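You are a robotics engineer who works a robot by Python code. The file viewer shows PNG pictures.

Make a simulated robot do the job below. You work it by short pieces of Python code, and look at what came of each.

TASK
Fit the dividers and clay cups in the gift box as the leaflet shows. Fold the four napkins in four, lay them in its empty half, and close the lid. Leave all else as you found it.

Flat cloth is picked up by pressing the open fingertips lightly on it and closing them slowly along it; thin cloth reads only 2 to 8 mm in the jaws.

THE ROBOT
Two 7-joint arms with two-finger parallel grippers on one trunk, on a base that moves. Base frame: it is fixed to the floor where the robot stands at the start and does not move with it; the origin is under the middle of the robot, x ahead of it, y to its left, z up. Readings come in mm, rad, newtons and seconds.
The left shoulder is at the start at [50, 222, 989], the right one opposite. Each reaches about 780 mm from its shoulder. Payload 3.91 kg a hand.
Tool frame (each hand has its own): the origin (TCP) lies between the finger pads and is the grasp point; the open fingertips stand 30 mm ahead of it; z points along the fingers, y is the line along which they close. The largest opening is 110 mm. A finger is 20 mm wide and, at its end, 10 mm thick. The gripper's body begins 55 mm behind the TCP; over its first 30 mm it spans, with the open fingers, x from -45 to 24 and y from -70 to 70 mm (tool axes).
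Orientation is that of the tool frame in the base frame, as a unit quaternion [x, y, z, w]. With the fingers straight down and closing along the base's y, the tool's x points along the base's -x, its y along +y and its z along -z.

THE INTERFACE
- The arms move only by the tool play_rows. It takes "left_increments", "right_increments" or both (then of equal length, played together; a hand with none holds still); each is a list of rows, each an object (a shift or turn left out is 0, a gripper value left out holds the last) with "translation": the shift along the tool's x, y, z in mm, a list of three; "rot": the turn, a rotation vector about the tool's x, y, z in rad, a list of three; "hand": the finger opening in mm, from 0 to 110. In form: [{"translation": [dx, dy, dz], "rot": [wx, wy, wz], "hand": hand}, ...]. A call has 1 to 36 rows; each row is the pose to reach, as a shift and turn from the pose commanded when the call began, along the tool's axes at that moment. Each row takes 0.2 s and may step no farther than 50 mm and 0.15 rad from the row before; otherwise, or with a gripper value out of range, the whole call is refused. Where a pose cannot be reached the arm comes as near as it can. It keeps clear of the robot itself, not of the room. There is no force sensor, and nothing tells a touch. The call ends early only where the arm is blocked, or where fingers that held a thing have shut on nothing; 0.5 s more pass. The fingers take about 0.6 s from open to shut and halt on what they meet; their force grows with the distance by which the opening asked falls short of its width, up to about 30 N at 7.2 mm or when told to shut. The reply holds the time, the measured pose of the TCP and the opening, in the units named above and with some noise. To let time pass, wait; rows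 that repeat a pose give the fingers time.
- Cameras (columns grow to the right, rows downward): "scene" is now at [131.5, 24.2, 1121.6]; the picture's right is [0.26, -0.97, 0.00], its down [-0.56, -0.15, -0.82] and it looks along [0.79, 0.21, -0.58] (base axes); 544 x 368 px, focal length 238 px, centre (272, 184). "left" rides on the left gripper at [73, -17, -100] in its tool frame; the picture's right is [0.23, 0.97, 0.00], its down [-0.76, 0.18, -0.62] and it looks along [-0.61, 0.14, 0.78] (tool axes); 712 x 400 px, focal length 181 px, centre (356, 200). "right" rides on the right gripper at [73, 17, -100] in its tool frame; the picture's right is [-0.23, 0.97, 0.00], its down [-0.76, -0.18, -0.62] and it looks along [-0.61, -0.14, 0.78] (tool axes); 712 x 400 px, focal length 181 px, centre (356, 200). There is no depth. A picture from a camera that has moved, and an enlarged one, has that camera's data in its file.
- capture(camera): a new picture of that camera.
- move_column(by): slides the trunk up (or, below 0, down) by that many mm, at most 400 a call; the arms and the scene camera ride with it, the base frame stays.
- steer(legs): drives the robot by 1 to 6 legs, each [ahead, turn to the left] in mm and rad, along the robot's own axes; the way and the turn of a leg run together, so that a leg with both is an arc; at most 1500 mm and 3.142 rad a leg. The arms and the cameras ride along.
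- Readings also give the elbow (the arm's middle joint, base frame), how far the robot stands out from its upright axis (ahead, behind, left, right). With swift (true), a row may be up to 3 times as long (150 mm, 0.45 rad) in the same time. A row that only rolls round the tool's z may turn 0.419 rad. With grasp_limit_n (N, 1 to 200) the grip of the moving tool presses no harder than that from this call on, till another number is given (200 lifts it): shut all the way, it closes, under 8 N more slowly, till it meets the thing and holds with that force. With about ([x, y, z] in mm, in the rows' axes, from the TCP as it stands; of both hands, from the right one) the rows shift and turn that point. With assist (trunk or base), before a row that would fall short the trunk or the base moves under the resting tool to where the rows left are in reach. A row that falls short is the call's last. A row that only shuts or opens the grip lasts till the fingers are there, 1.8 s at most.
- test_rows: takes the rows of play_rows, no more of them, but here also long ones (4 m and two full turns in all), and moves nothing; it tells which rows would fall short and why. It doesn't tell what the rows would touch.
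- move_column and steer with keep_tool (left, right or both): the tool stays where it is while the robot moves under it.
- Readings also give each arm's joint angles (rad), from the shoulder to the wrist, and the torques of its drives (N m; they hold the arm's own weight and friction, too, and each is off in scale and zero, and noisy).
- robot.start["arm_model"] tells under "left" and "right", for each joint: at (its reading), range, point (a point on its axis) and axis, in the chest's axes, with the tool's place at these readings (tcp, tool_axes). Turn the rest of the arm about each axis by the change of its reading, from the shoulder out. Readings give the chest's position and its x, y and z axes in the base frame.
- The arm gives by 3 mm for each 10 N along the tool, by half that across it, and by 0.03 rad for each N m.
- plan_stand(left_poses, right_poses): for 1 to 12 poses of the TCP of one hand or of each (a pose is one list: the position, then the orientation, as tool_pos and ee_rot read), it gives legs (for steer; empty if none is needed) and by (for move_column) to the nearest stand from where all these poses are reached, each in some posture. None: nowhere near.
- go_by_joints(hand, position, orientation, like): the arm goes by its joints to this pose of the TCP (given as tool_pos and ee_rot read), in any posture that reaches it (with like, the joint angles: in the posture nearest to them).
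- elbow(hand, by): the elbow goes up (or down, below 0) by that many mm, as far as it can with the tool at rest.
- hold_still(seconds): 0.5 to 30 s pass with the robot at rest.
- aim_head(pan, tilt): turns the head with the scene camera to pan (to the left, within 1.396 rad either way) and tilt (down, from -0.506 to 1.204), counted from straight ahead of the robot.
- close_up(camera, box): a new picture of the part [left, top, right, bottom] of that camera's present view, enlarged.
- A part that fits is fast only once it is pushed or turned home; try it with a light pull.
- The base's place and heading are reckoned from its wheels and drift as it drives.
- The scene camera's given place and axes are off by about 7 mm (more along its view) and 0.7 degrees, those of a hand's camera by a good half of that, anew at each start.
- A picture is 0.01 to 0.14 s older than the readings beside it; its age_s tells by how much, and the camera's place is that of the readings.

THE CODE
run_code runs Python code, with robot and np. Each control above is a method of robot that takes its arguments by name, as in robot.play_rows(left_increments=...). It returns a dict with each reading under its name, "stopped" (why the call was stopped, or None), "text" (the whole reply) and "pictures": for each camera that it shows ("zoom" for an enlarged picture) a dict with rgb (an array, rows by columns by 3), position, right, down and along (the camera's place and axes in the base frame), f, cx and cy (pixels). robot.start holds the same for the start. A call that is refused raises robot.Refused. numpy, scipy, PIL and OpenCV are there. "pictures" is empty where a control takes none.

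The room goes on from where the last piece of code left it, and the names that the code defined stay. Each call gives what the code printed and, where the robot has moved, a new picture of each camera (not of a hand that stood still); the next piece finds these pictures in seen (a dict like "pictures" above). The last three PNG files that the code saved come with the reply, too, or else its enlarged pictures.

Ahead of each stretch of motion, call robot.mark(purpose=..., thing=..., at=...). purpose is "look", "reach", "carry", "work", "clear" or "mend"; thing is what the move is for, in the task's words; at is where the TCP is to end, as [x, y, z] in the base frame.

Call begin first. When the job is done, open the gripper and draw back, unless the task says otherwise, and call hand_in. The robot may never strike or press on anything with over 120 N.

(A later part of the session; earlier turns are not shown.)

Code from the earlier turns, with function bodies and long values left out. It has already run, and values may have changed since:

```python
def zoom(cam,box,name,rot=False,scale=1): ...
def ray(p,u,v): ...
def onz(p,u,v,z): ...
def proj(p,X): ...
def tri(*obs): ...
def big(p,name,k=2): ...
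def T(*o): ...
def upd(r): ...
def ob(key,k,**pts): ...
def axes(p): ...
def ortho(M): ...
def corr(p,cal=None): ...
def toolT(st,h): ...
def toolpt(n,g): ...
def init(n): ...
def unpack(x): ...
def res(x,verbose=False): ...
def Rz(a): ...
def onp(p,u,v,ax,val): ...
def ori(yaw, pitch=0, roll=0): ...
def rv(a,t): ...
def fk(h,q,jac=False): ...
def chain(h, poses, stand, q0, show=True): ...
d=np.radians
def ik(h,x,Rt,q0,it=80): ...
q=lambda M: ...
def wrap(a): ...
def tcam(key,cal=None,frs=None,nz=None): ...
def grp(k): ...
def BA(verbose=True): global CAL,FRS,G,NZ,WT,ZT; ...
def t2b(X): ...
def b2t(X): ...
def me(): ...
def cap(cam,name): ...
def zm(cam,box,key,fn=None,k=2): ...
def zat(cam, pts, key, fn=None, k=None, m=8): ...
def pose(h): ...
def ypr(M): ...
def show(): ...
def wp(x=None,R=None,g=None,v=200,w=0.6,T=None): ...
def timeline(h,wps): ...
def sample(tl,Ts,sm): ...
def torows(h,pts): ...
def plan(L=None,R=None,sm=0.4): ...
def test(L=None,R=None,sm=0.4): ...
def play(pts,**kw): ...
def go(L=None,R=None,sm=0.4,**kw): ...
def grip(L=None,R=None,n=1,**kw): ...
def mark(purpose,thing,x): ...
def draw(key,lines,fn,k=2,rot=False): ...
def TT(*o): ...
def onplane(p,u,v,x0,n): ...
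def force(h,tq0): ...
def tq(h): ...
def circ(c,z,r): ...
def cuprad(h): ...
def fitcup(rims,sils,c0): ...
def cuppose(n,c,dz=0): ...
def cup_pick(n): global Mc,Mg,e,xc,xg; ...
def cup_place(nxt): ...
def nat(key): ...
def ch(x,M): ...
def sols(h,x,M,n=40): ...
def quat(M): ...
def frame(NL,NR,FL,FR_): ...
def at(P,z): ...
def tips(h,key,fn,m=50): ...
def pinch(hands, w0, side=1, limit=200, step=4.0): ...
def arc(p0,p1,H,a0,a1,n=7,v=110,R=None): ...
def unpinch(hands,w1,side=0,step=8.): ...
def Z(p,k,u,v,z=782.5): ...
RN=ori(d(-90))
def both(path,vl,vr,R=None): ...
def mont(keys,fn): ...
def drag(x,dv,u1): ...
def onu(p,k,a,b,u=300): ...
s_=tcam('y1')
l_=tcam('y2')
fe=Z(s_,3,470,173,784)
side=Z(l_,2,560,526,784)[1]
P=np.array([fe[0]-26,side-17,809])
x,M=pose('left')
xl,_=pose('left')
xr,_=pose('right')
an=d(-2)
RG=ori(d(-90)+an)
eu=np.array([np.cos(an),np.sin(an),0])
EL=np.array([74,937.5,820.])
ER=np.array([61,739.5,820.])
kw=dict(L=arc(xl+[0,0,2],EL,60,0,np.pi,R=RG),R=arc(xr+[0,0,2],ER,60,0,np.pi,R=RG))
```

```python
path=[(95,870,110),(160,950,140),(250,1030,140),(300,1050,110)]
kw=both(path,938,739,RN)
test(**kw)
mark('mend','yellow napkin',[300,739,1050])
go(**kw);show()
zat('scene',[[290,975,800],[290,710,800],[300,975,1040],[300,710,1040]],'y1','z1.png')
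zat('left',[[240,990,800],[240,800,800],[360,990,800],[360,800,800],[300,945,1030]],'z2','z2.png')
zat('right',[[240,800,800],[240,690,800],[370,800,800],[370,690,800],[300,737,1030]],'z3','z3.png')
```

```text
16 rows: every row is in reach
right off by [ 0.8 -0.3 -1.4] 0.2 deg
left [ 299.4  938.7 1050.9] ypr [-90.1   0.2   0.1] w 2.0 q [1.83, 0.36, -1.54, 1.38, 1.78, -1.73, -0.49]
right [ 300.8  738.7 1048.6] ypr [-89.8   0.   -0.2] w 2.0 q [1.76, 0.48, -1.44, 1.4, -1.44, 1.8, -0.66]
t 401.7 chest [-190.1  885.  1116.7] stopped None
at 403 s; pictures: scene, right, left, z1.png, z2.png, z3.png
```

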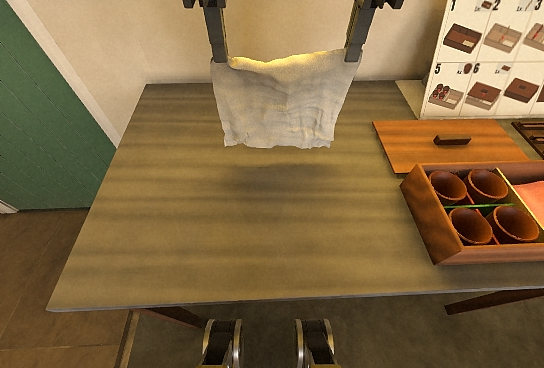

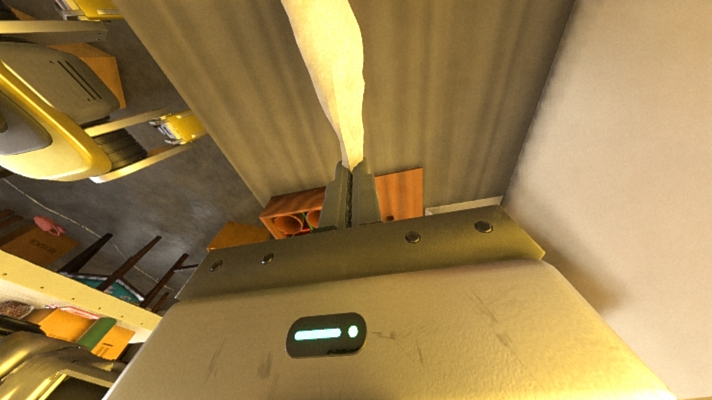

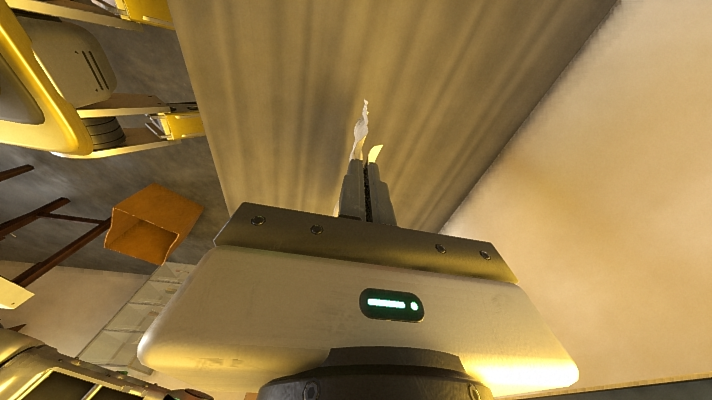

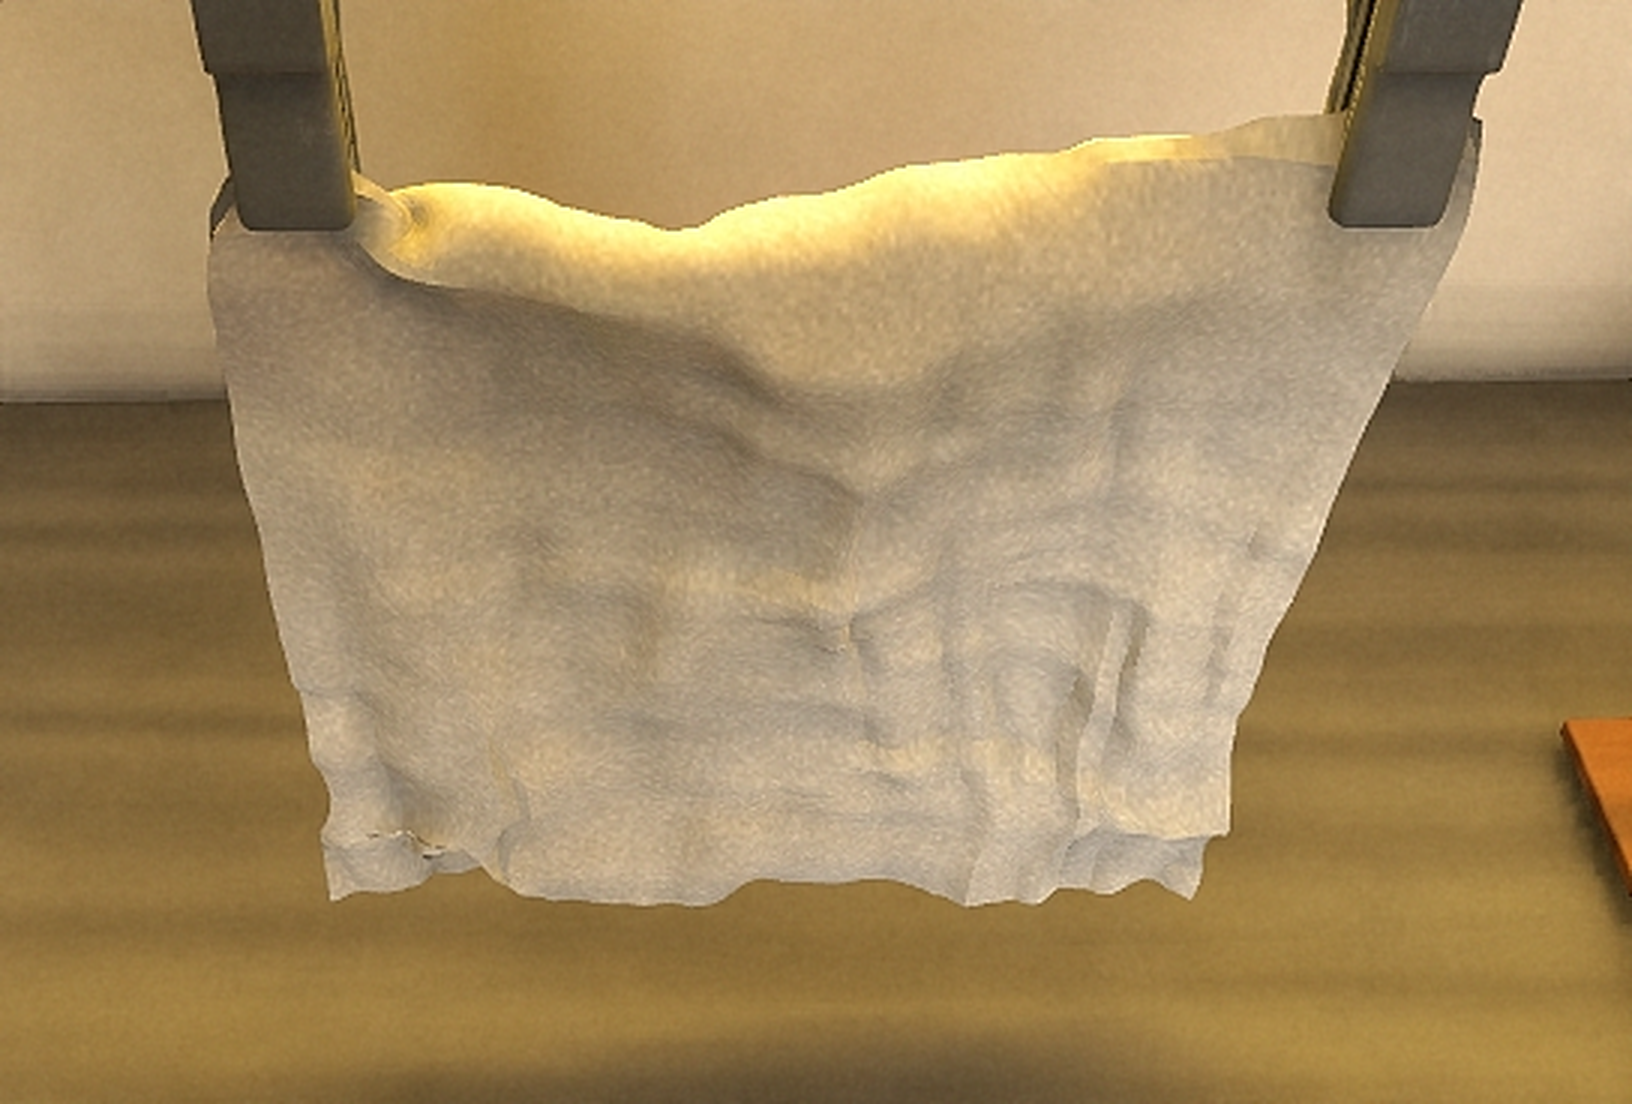

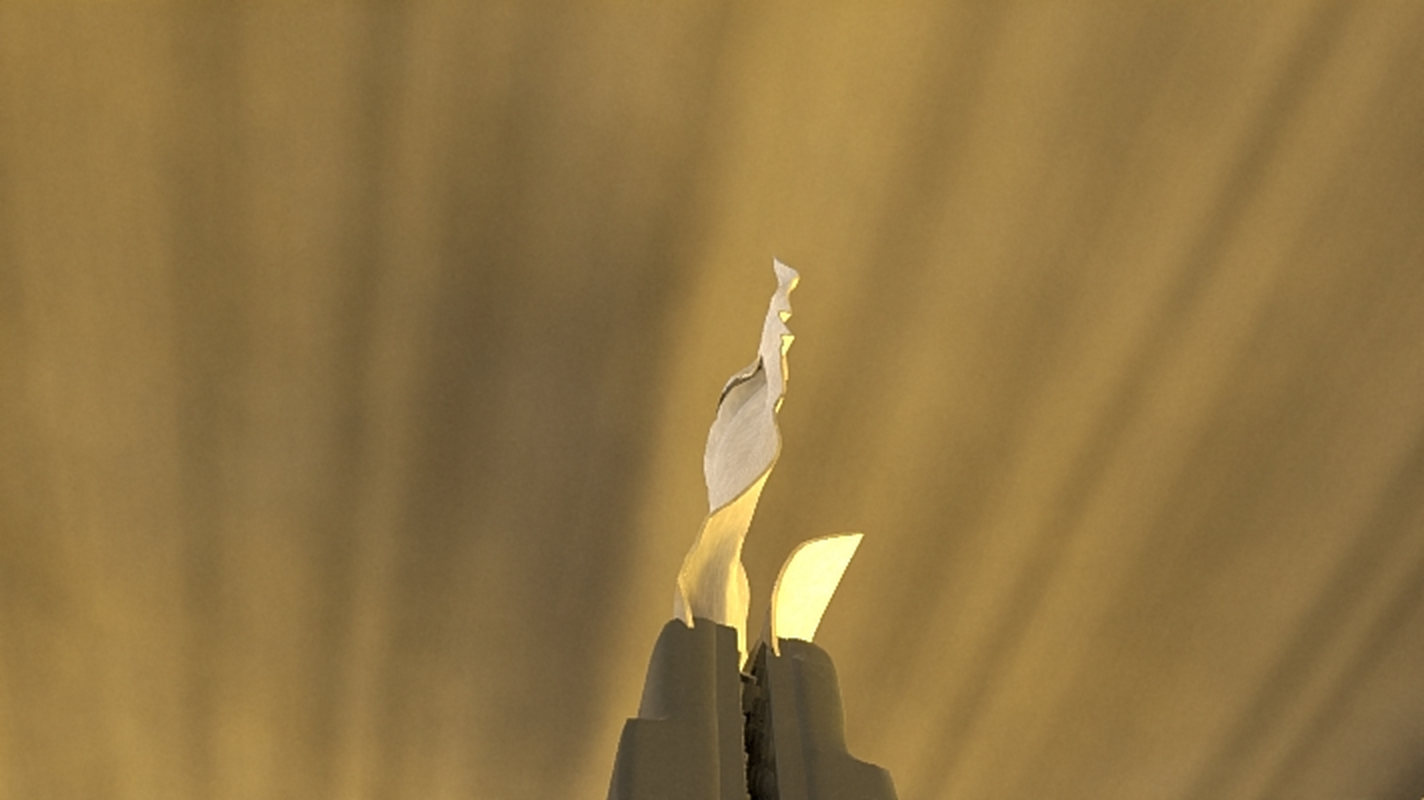

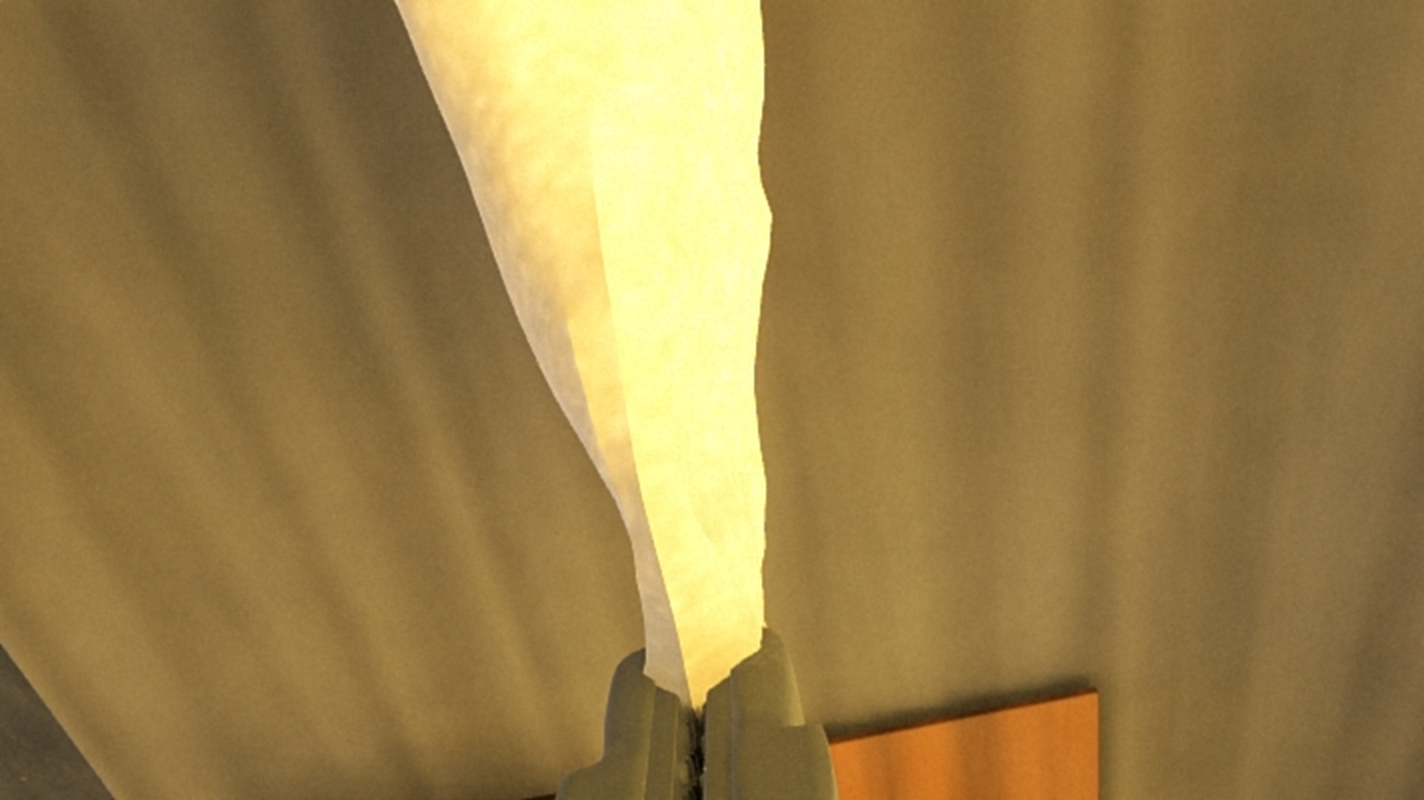

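```python
path=[(296,1018,80),(262,982,110),(185,910,120),(100,852,110)]
kw=both(path,940,737,RN)
mark('work','yellow napkin, lay it flat',[100,737,852])
go(**kw);show()
zat('scene',[[60,990,780],[60,690,780],[320,990,780],[320,690,780]],'y1','z1.png')
zat('left',[[90,1000,780],[90,850,780],[320,1000,780],[320,850,780]],'y2','z2.png')
zat('right',[[90,850,780],[90,690,780],[320,850,780],[320,690,780]],'y3','z3.png')
```

```text
left [ 99.9 940.3 851.9] ypr [-89.5  -0.4  -0.3] w 2.0 q [1.52, 0.5, -1.81, 2.23, 1.37, -1.4, 0.23]
right [100.  738.1 852.4] ypr [-90.4  -0.1  -0.2] w 2.0 q [1.39, 0.79, -1.69, 2.31, -1.83, 1.48, -0.06]
t 406.9 chest [-190.   885.1 1117.6] stopped None
at 407 s; pictures: scene, right, left, z1.png, z2.png, z3.png
```

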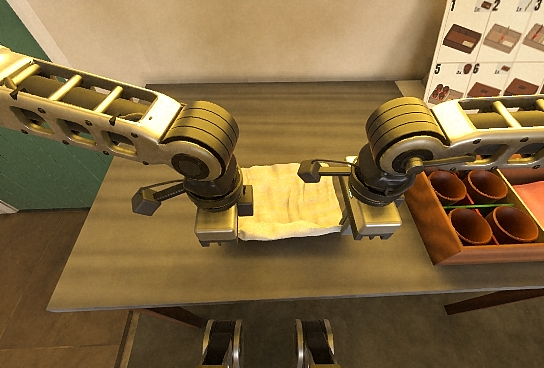

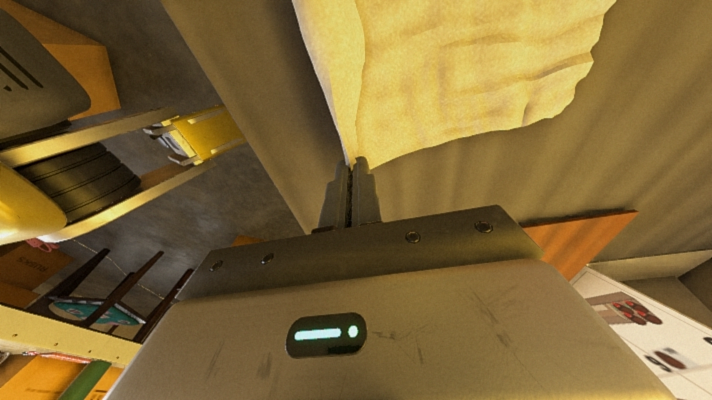

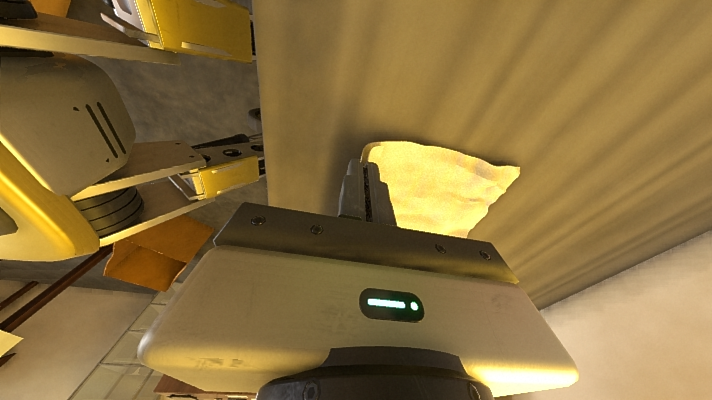

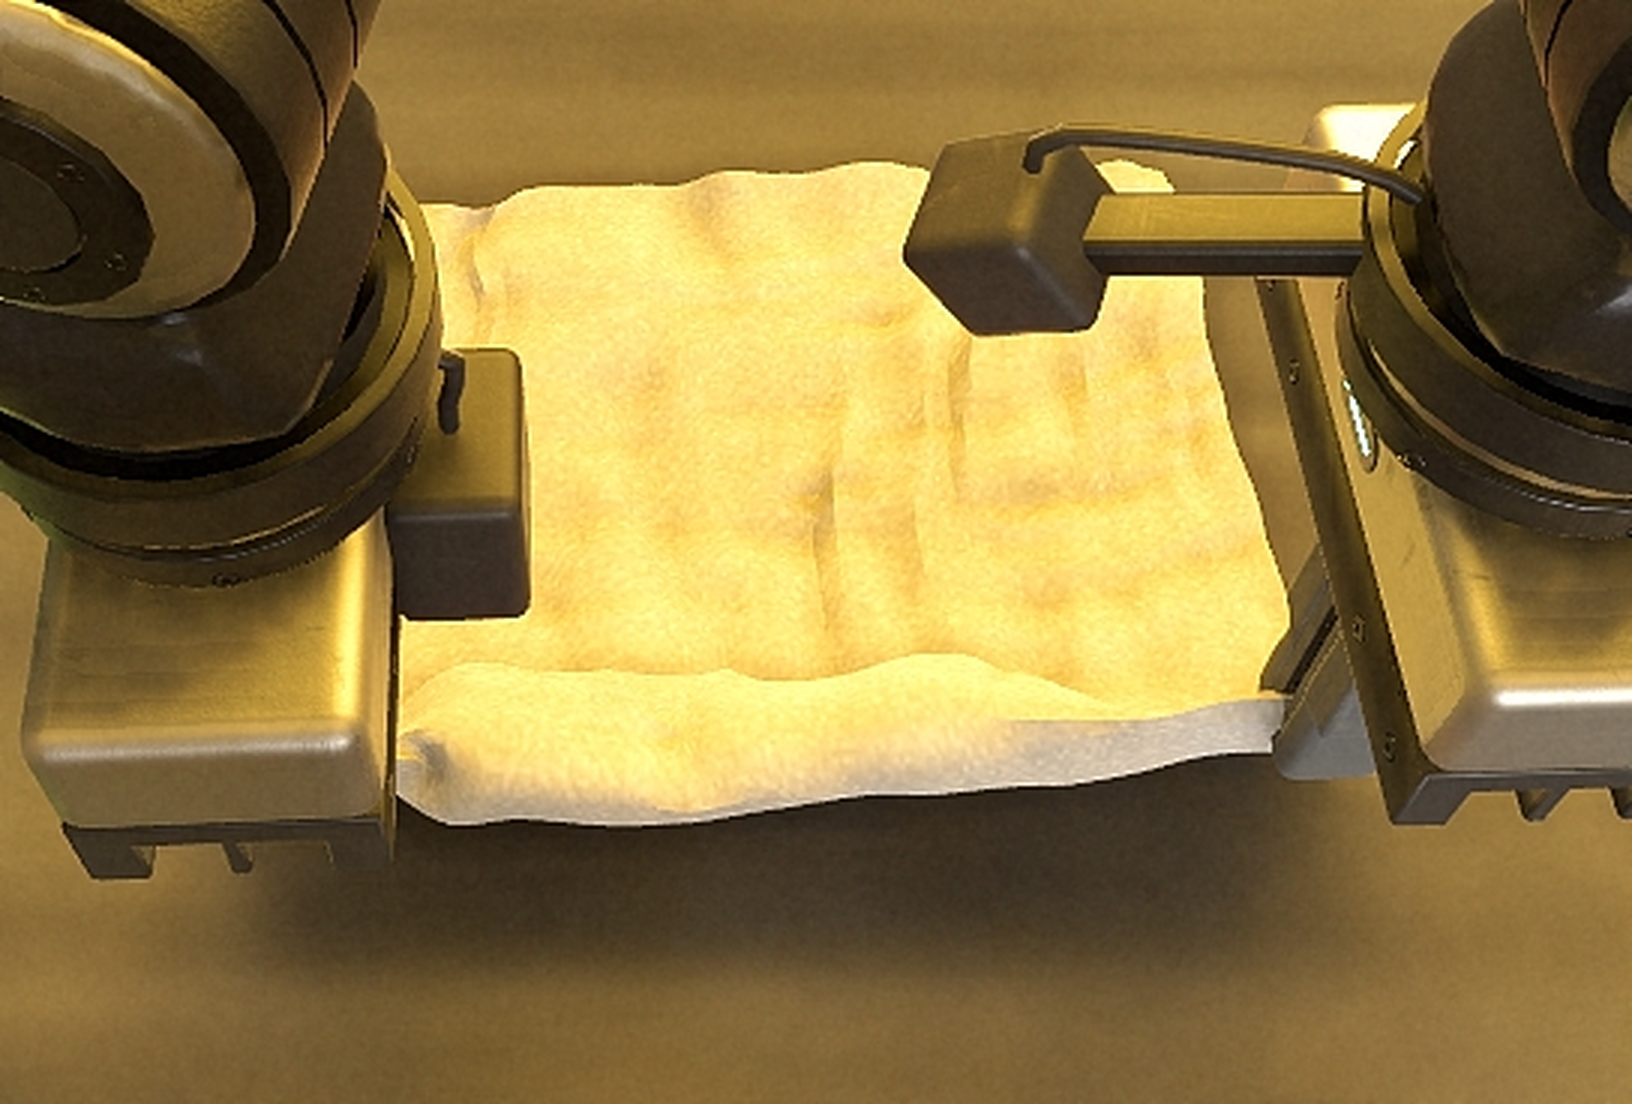

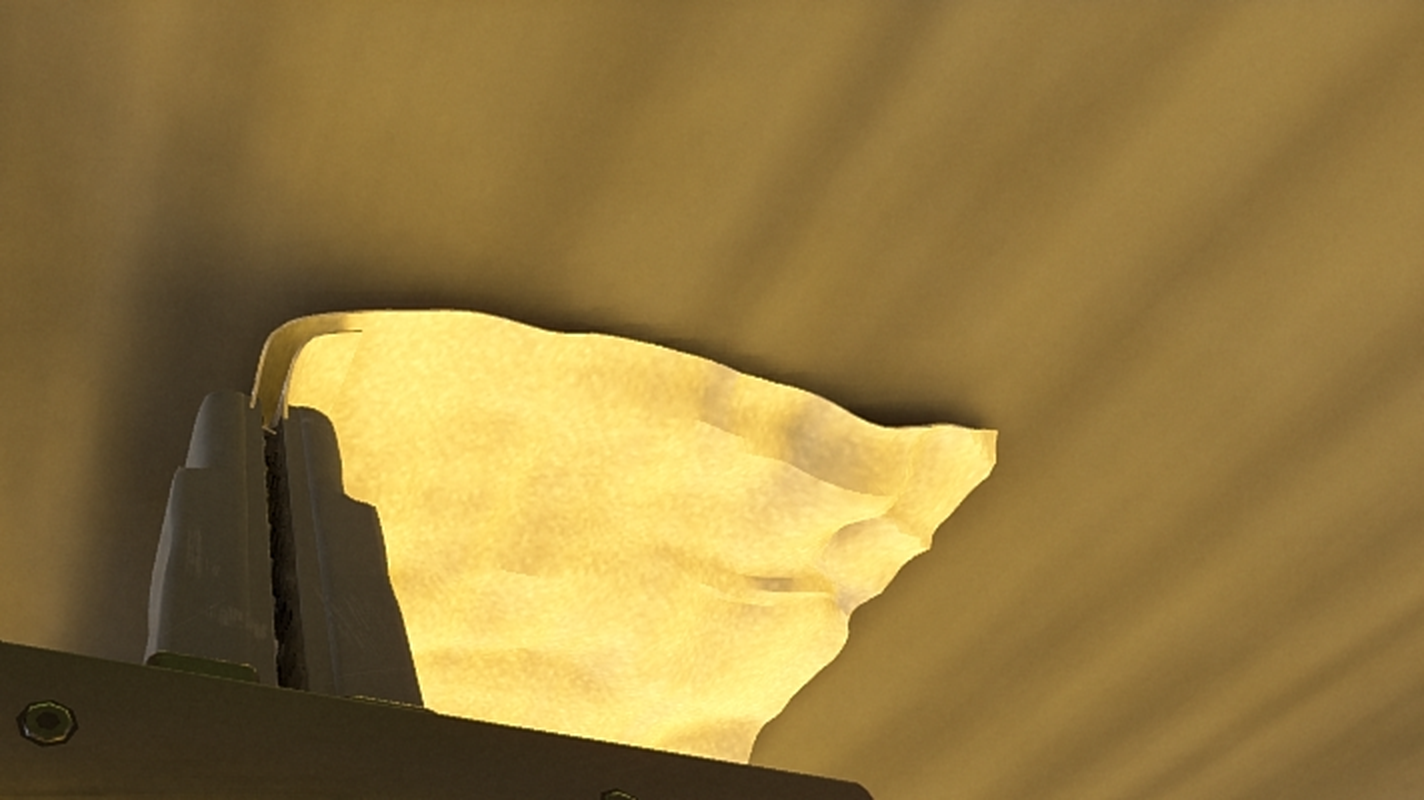

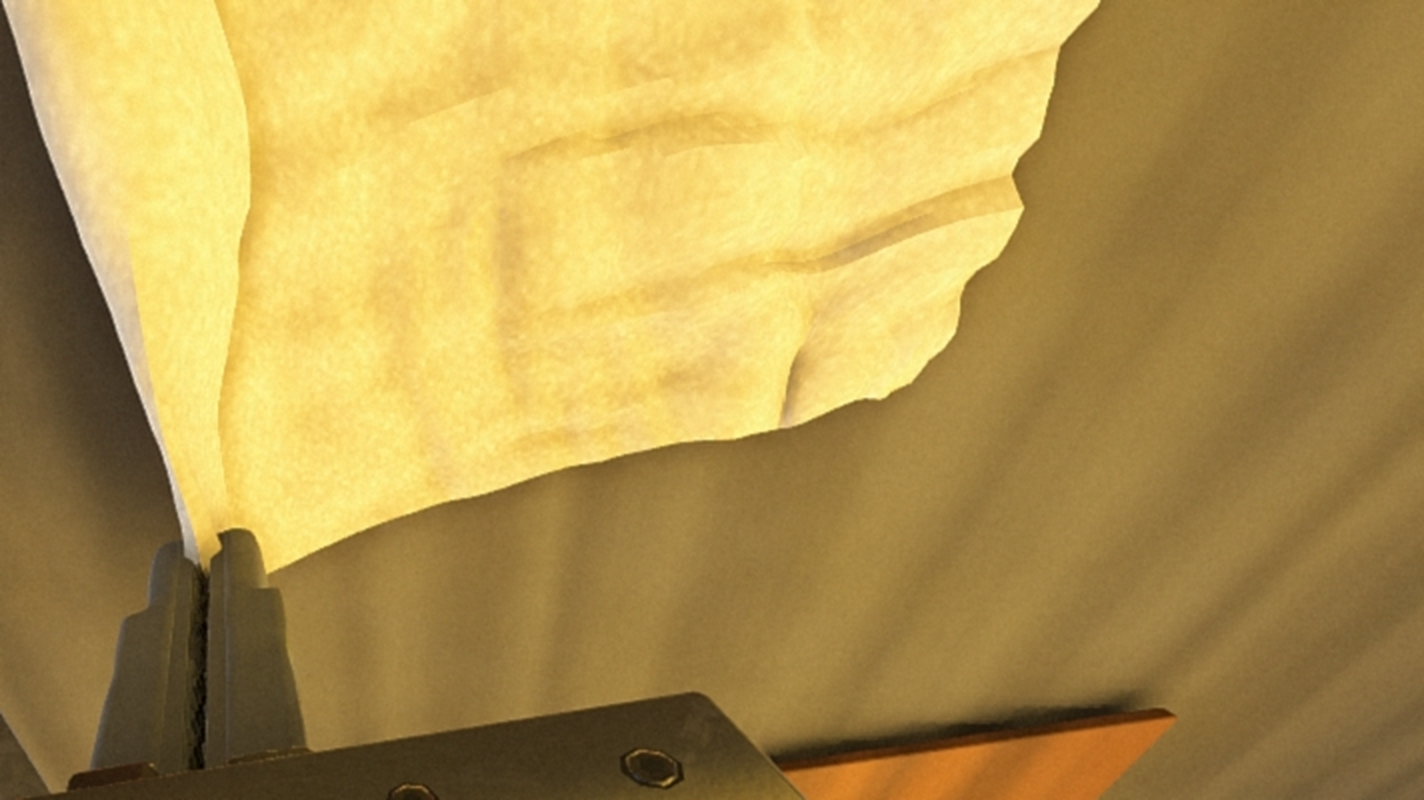

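```python
show()
print(Z(tcam('y2'),2,997,431,781), Z(tcam('y3'),2,915,383,781), Z(tcam('y3'),2,957,330,781))
import inspect
zat('scene',[(60,700,780),(60,990,780),(300,700,780),(300,990,780)],'y1','y1.png',m=20)
```

```text
left [ 99.9 940.3 851.9] ypr [-89.5  -0.4  -0.3] w 2.0 q [1.52, 0.5, -1.81, 2.23, 1.37, -1.4, 0.23]
right [100.  738.1 852.4] ypr [-90.4  -0.1  -0.2] w 2.0 q [1.39, 0.79, -1.69, 2.31, -1.83, 1.48, -0.06]
t 406.9 chest [-190.   885.1 1117.6] stopped None
[276.9 963.7 781. ] [282.9 728.  781. ] [287.5 739.4 781. ]
at 407 s; pictures: y1.png
```

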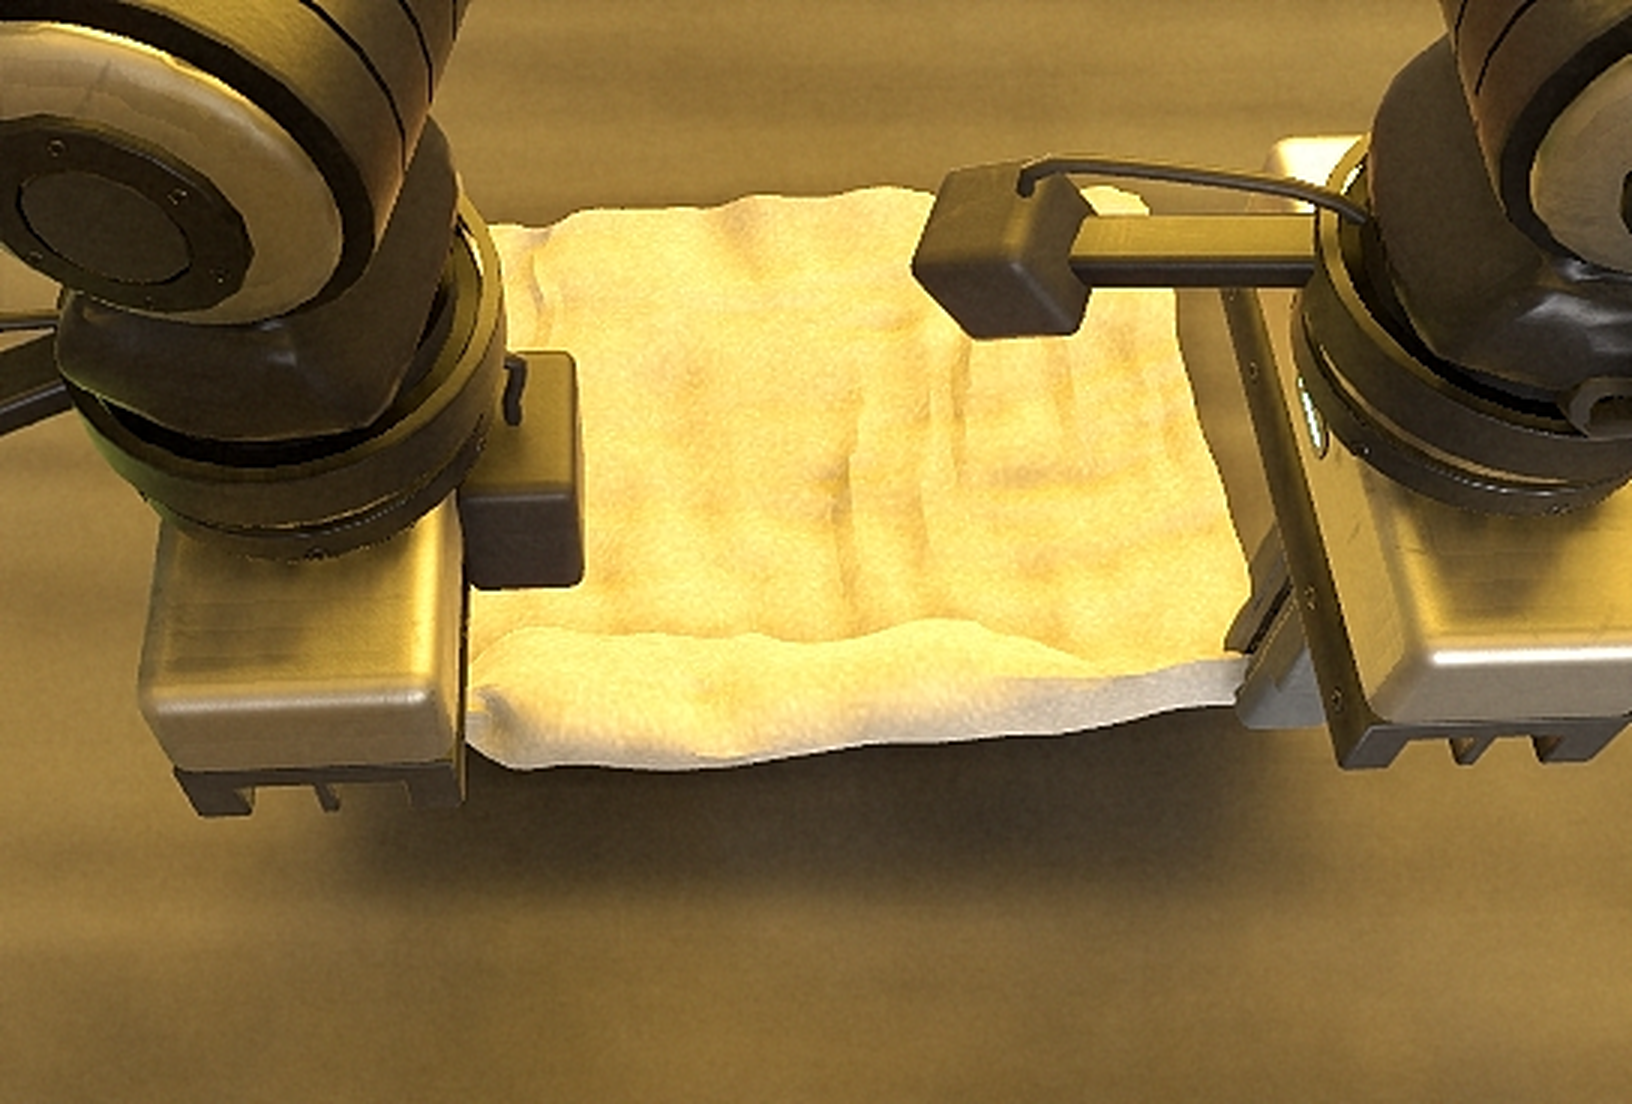

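```python
for p in [(500,225),(560,222),(600,209),(720,205),(760,195),(890,187),(1100,186),(1140,195),(1178,300),(1200,420),(1250,590)]:
    print(p,Z(tcam('y1'),3,*p,781))
zat('left',[(60,900,780),(60,990,780),(300,900,780),(300,990,780),(100,940,850)],'y2','y2.png',m=20)
zat('right',[(60,700,780),(60,800,780),(300,700,780),(300,800,780),(100,738,850)],'y3','y3.png',m=20)
```

```text
(500, 225) [277.8 927.5 781. ]
(560, 222) [278.3 909.1 781. ]
(600, 209) [283.  896.7 781. ]
(720, 205) [283.3 859.5 781. ]
(760, 195) [286.8 846.9 781. ]
(890, 187) [288.6 805.9 781. ]
(1100, 186) [286.6 739.8 781. ]
(1140, 195) [282.5 727.9 781. ]
(1178, 300) [241.5 723.9 781. ]
(1200, 420) [198.8 725.8 781. ]
(1250, 590) [144.3 723.2 781. ]
at 407 s; pictures: y2.png, y3.png
```

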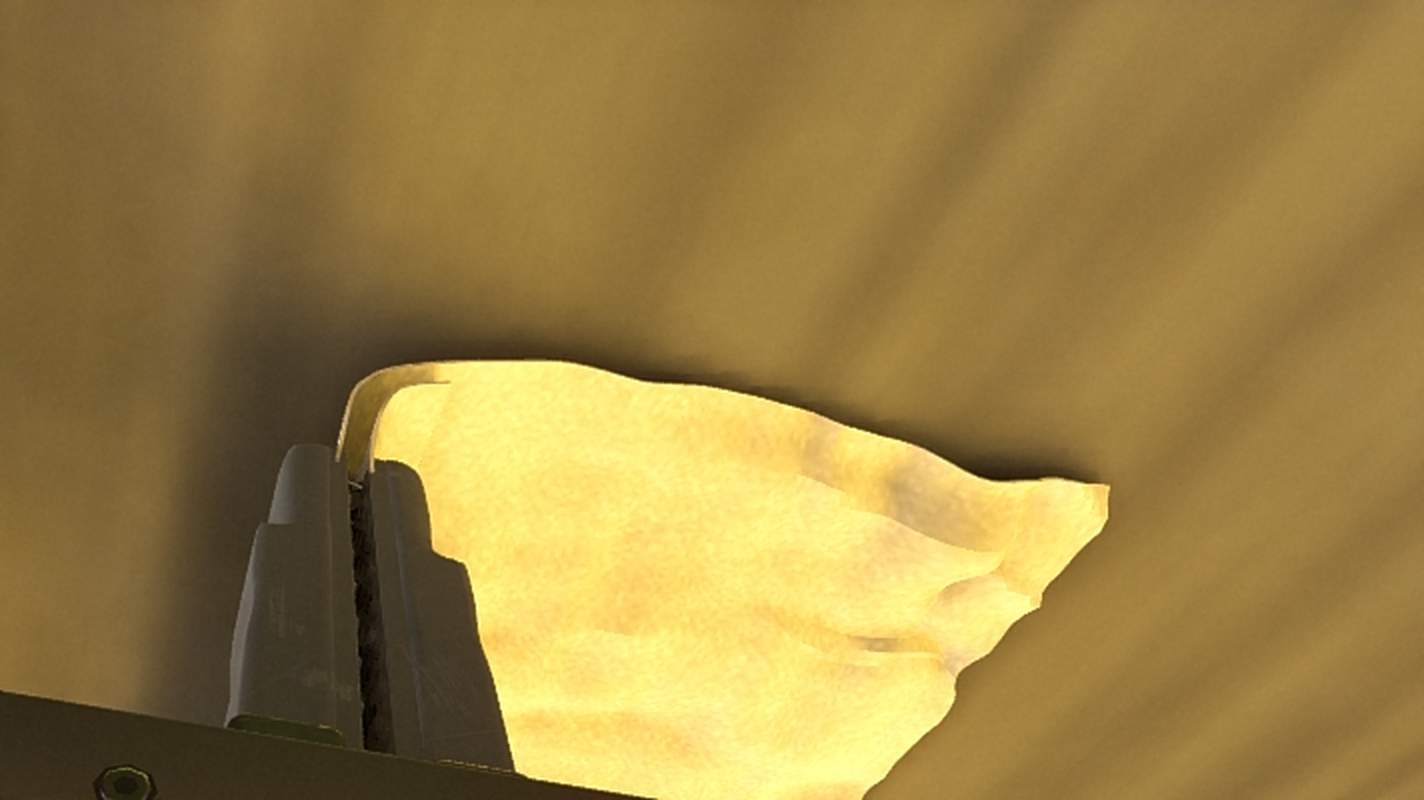

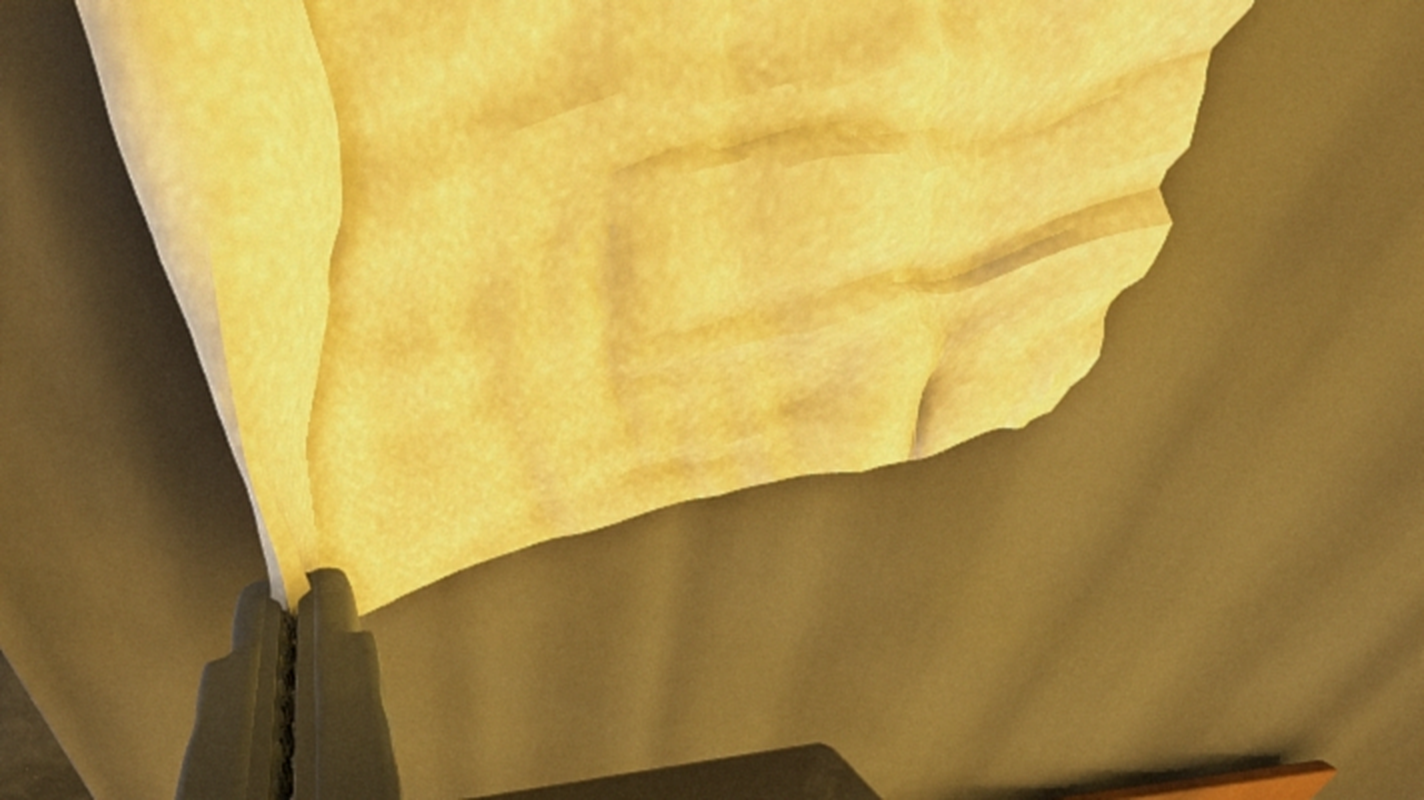

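```python
mark('work','yellow napkin: first fold',[236,840,819])
Lp=[(122,941,874,110),(160,942,883,110),(198,942,873,110),(226,943,851,80)]
Rp=[(124,739,875,110),(164,740,885,110),(204,740,875,110),(233,741,852,80)]
go(L=[wp([u,v,z],RN,v=s) for u,v,z,s in Lp],R=[wp([u,v,z],RN,v=s) for u,v,z,s in Rp])
show()
zat('scene',[(100,700,780),(100,990,780),(320,700,780),(320,990,780)],'y1','y1.png',m=20)
zat('left',[(140,900,780),(140,990,780),(300,900,780),(300,990,780),(226,940,850)],'y2','y2.png',m=20)
zat('right',[(140,700,780),(140,800,780),(300,700,780),(300,800,780),(230,738,850)],'y3','y3.png',m=20)
```

```text
left [226.5 941.9 851.1] ypr [-90.2   0.2   0.2] w 2.0 q [1.52, 0.48, -1.77, 1.78, 1.48, -1.36, -0.22]
right [233.4 740.6 852.6] ypr [-90.    0.1   0.4] w 2.0 q [1.43, 0.63, -1.64, 1.79, -1.72, 1.44, -0.44]
t 409.4 chest [-190.1  885.  1117.3] stopped None
at 409 s; pictures: scene, right, left, y1.png, y2.png, y3.png
```

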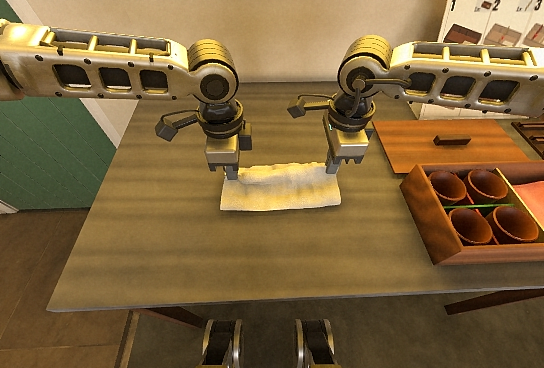

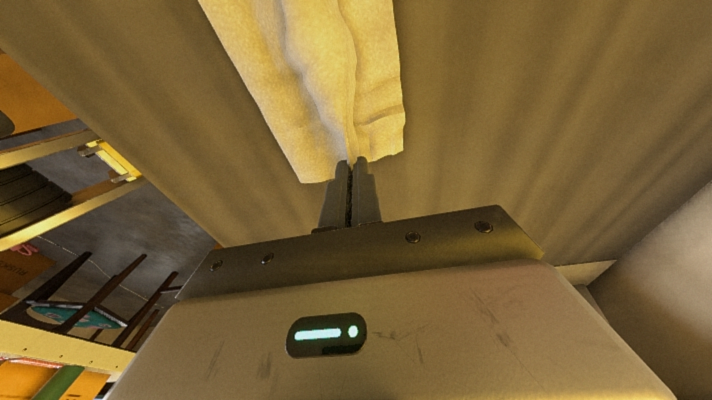

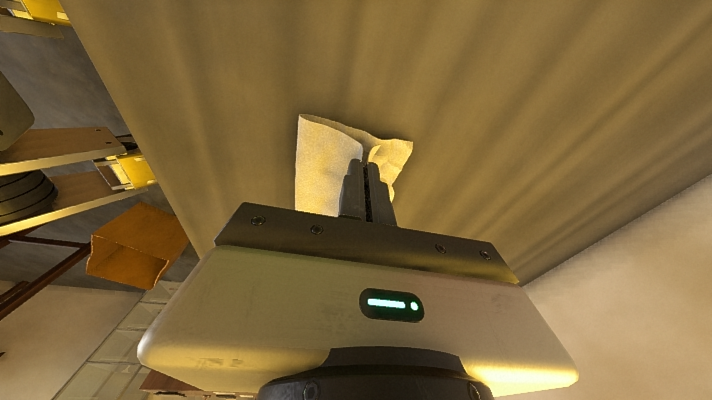

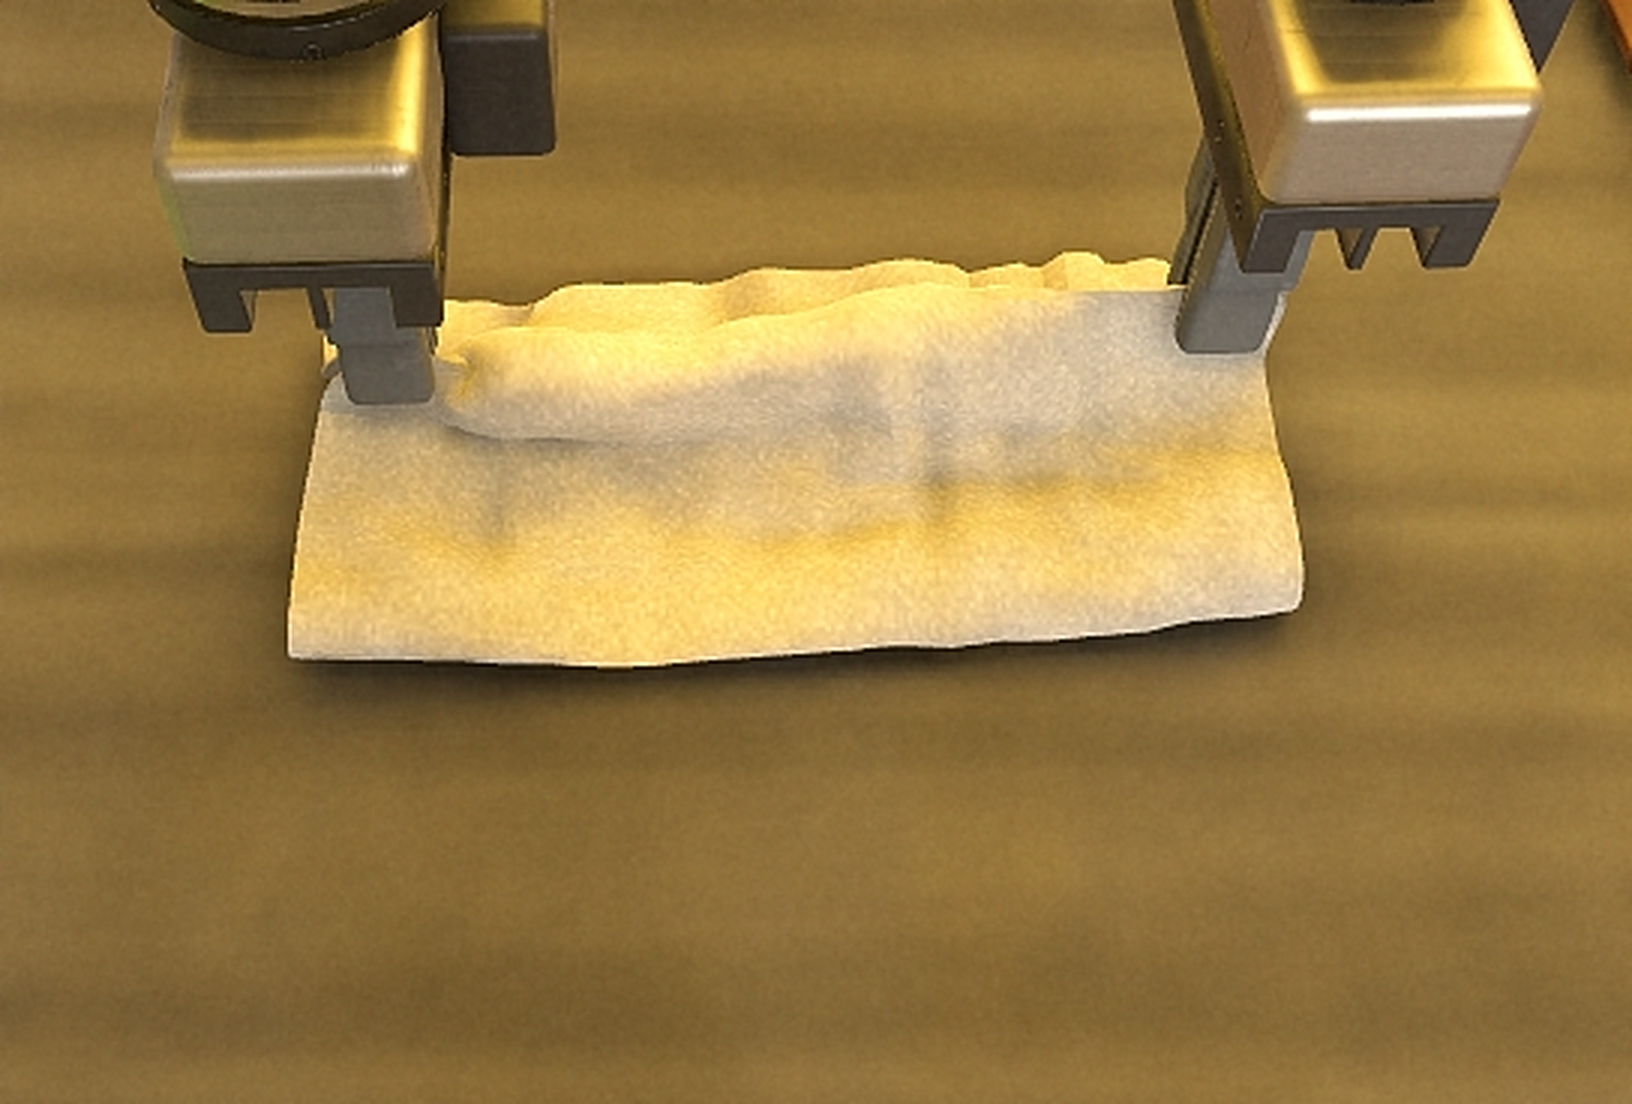

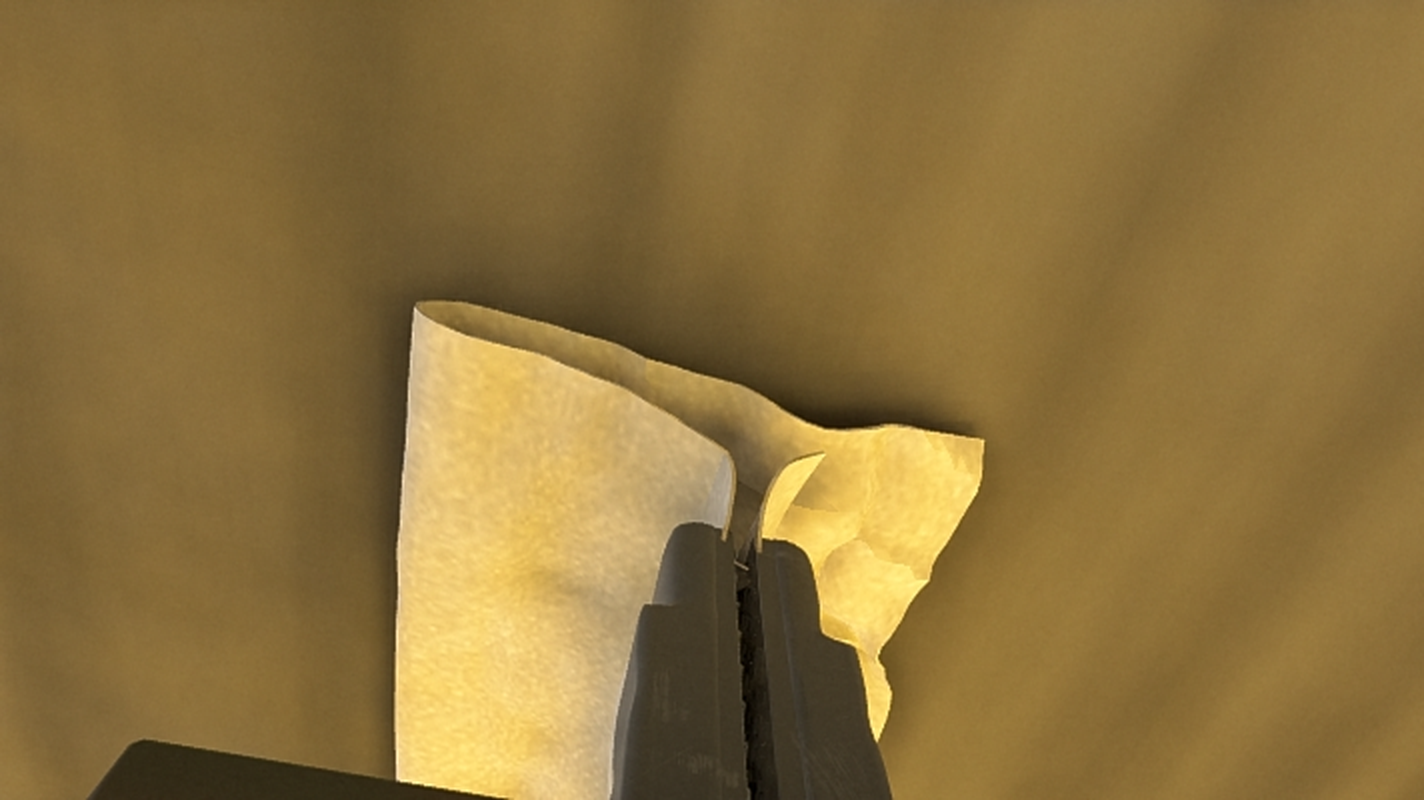

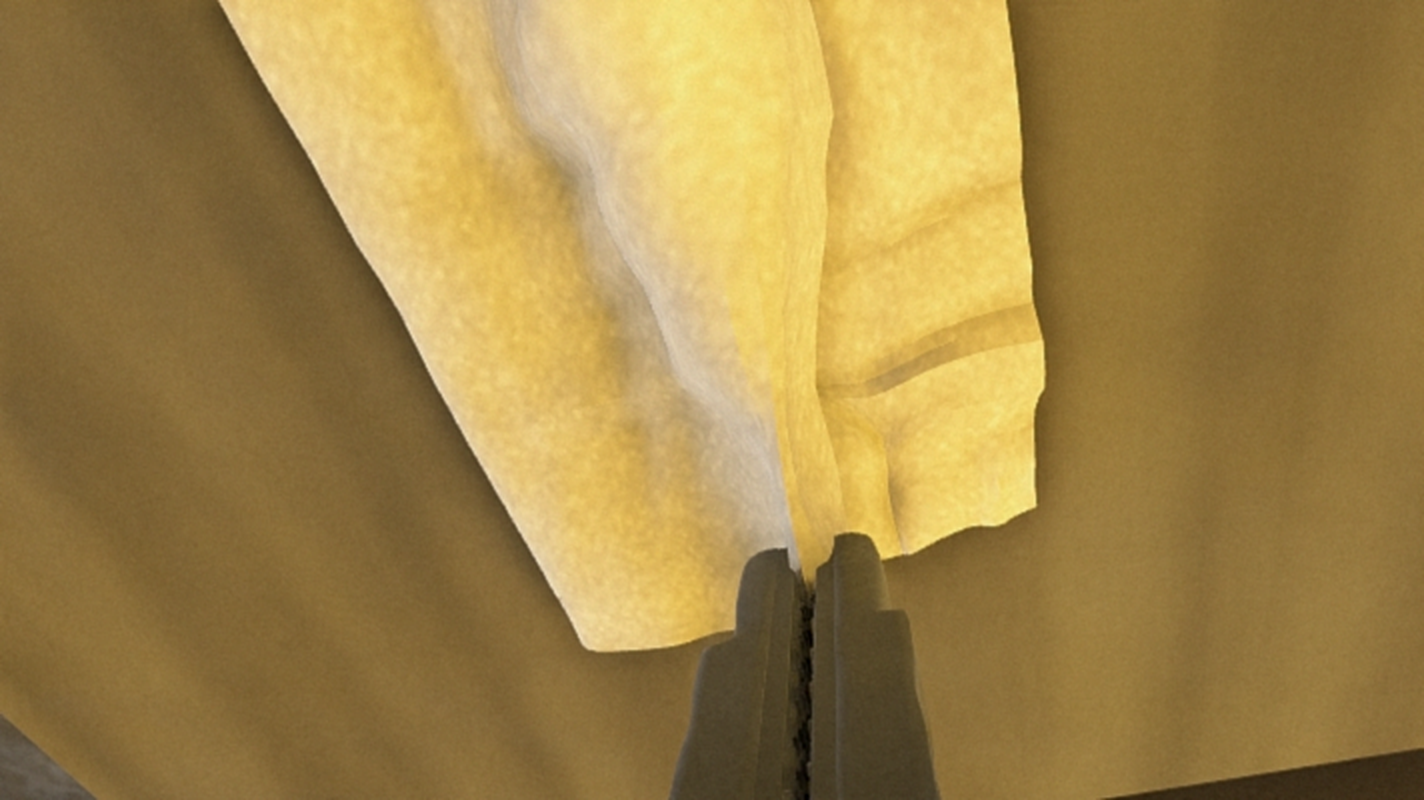

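```python
for p in [(290,655),(630,665),(950,646),(1298,608)]:
    print(p,Z(tcam('y1'),3,*p,784))
print('L fold',Z(tcam('y2'),2,415,305,785),'L far',Z(tcam('y2'),2,983,440,781))
for z in (785,790,795,800,805):
    print(z,'L flap',Z(tcam('y2'),2,825,452,z),'R flap',Z(tcam('y3'),2,830,110,z),Z(tcam('y3'),2,818,380,z),Z(tcam('y3'),2,843,520,z))
print('R fold',Z(tcam('y3'),2,585,648,785),'R far',Z(tcam('y3'),2,1035,507,781))
```

```text
(290, 655) [167.9 968.6 784. ]
(630, 665) [162. 887. 784.]
(950, 646) [164.1 809.5 784. ]
(1298, 608) [171.3 722.6 784. ]
L fold [165.3 965.  785. ] L far [276.8 963.  781. ]
785 L flap [245.5 955.1 785. ] R flap [250.2 808.4 785. ] [238.3 767.2 785. ] [236.8 736.9 785. ]
790 L flap [244.4 956.9 790. ] R flap [250.2 808.5 790. ] [238.6 768.5 790. ] [237.2 739.1 790. ]
795 L flap [243.2 958.7 795. ] R flap [250.2 808.6 795. ] [238.9 769.8 795. ] [237.6 741.3 795. ]
800 L flap [242.1 960.5 800. ] R flap [250.1 808.7 800. ] [239.3 771.1 800. ] [237.9 743.5 800. ]
805 L flap [240.9 962.2 805. ] R flap [250.1 808.7 805. ] [239.6 772.4 805. ] [238.3 745.7 805. ]
R fold [166.8 718.4 785. ] R far [279.7 728.3 781. ]
at 409 s; pictures: none, as the robot has not moved
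```

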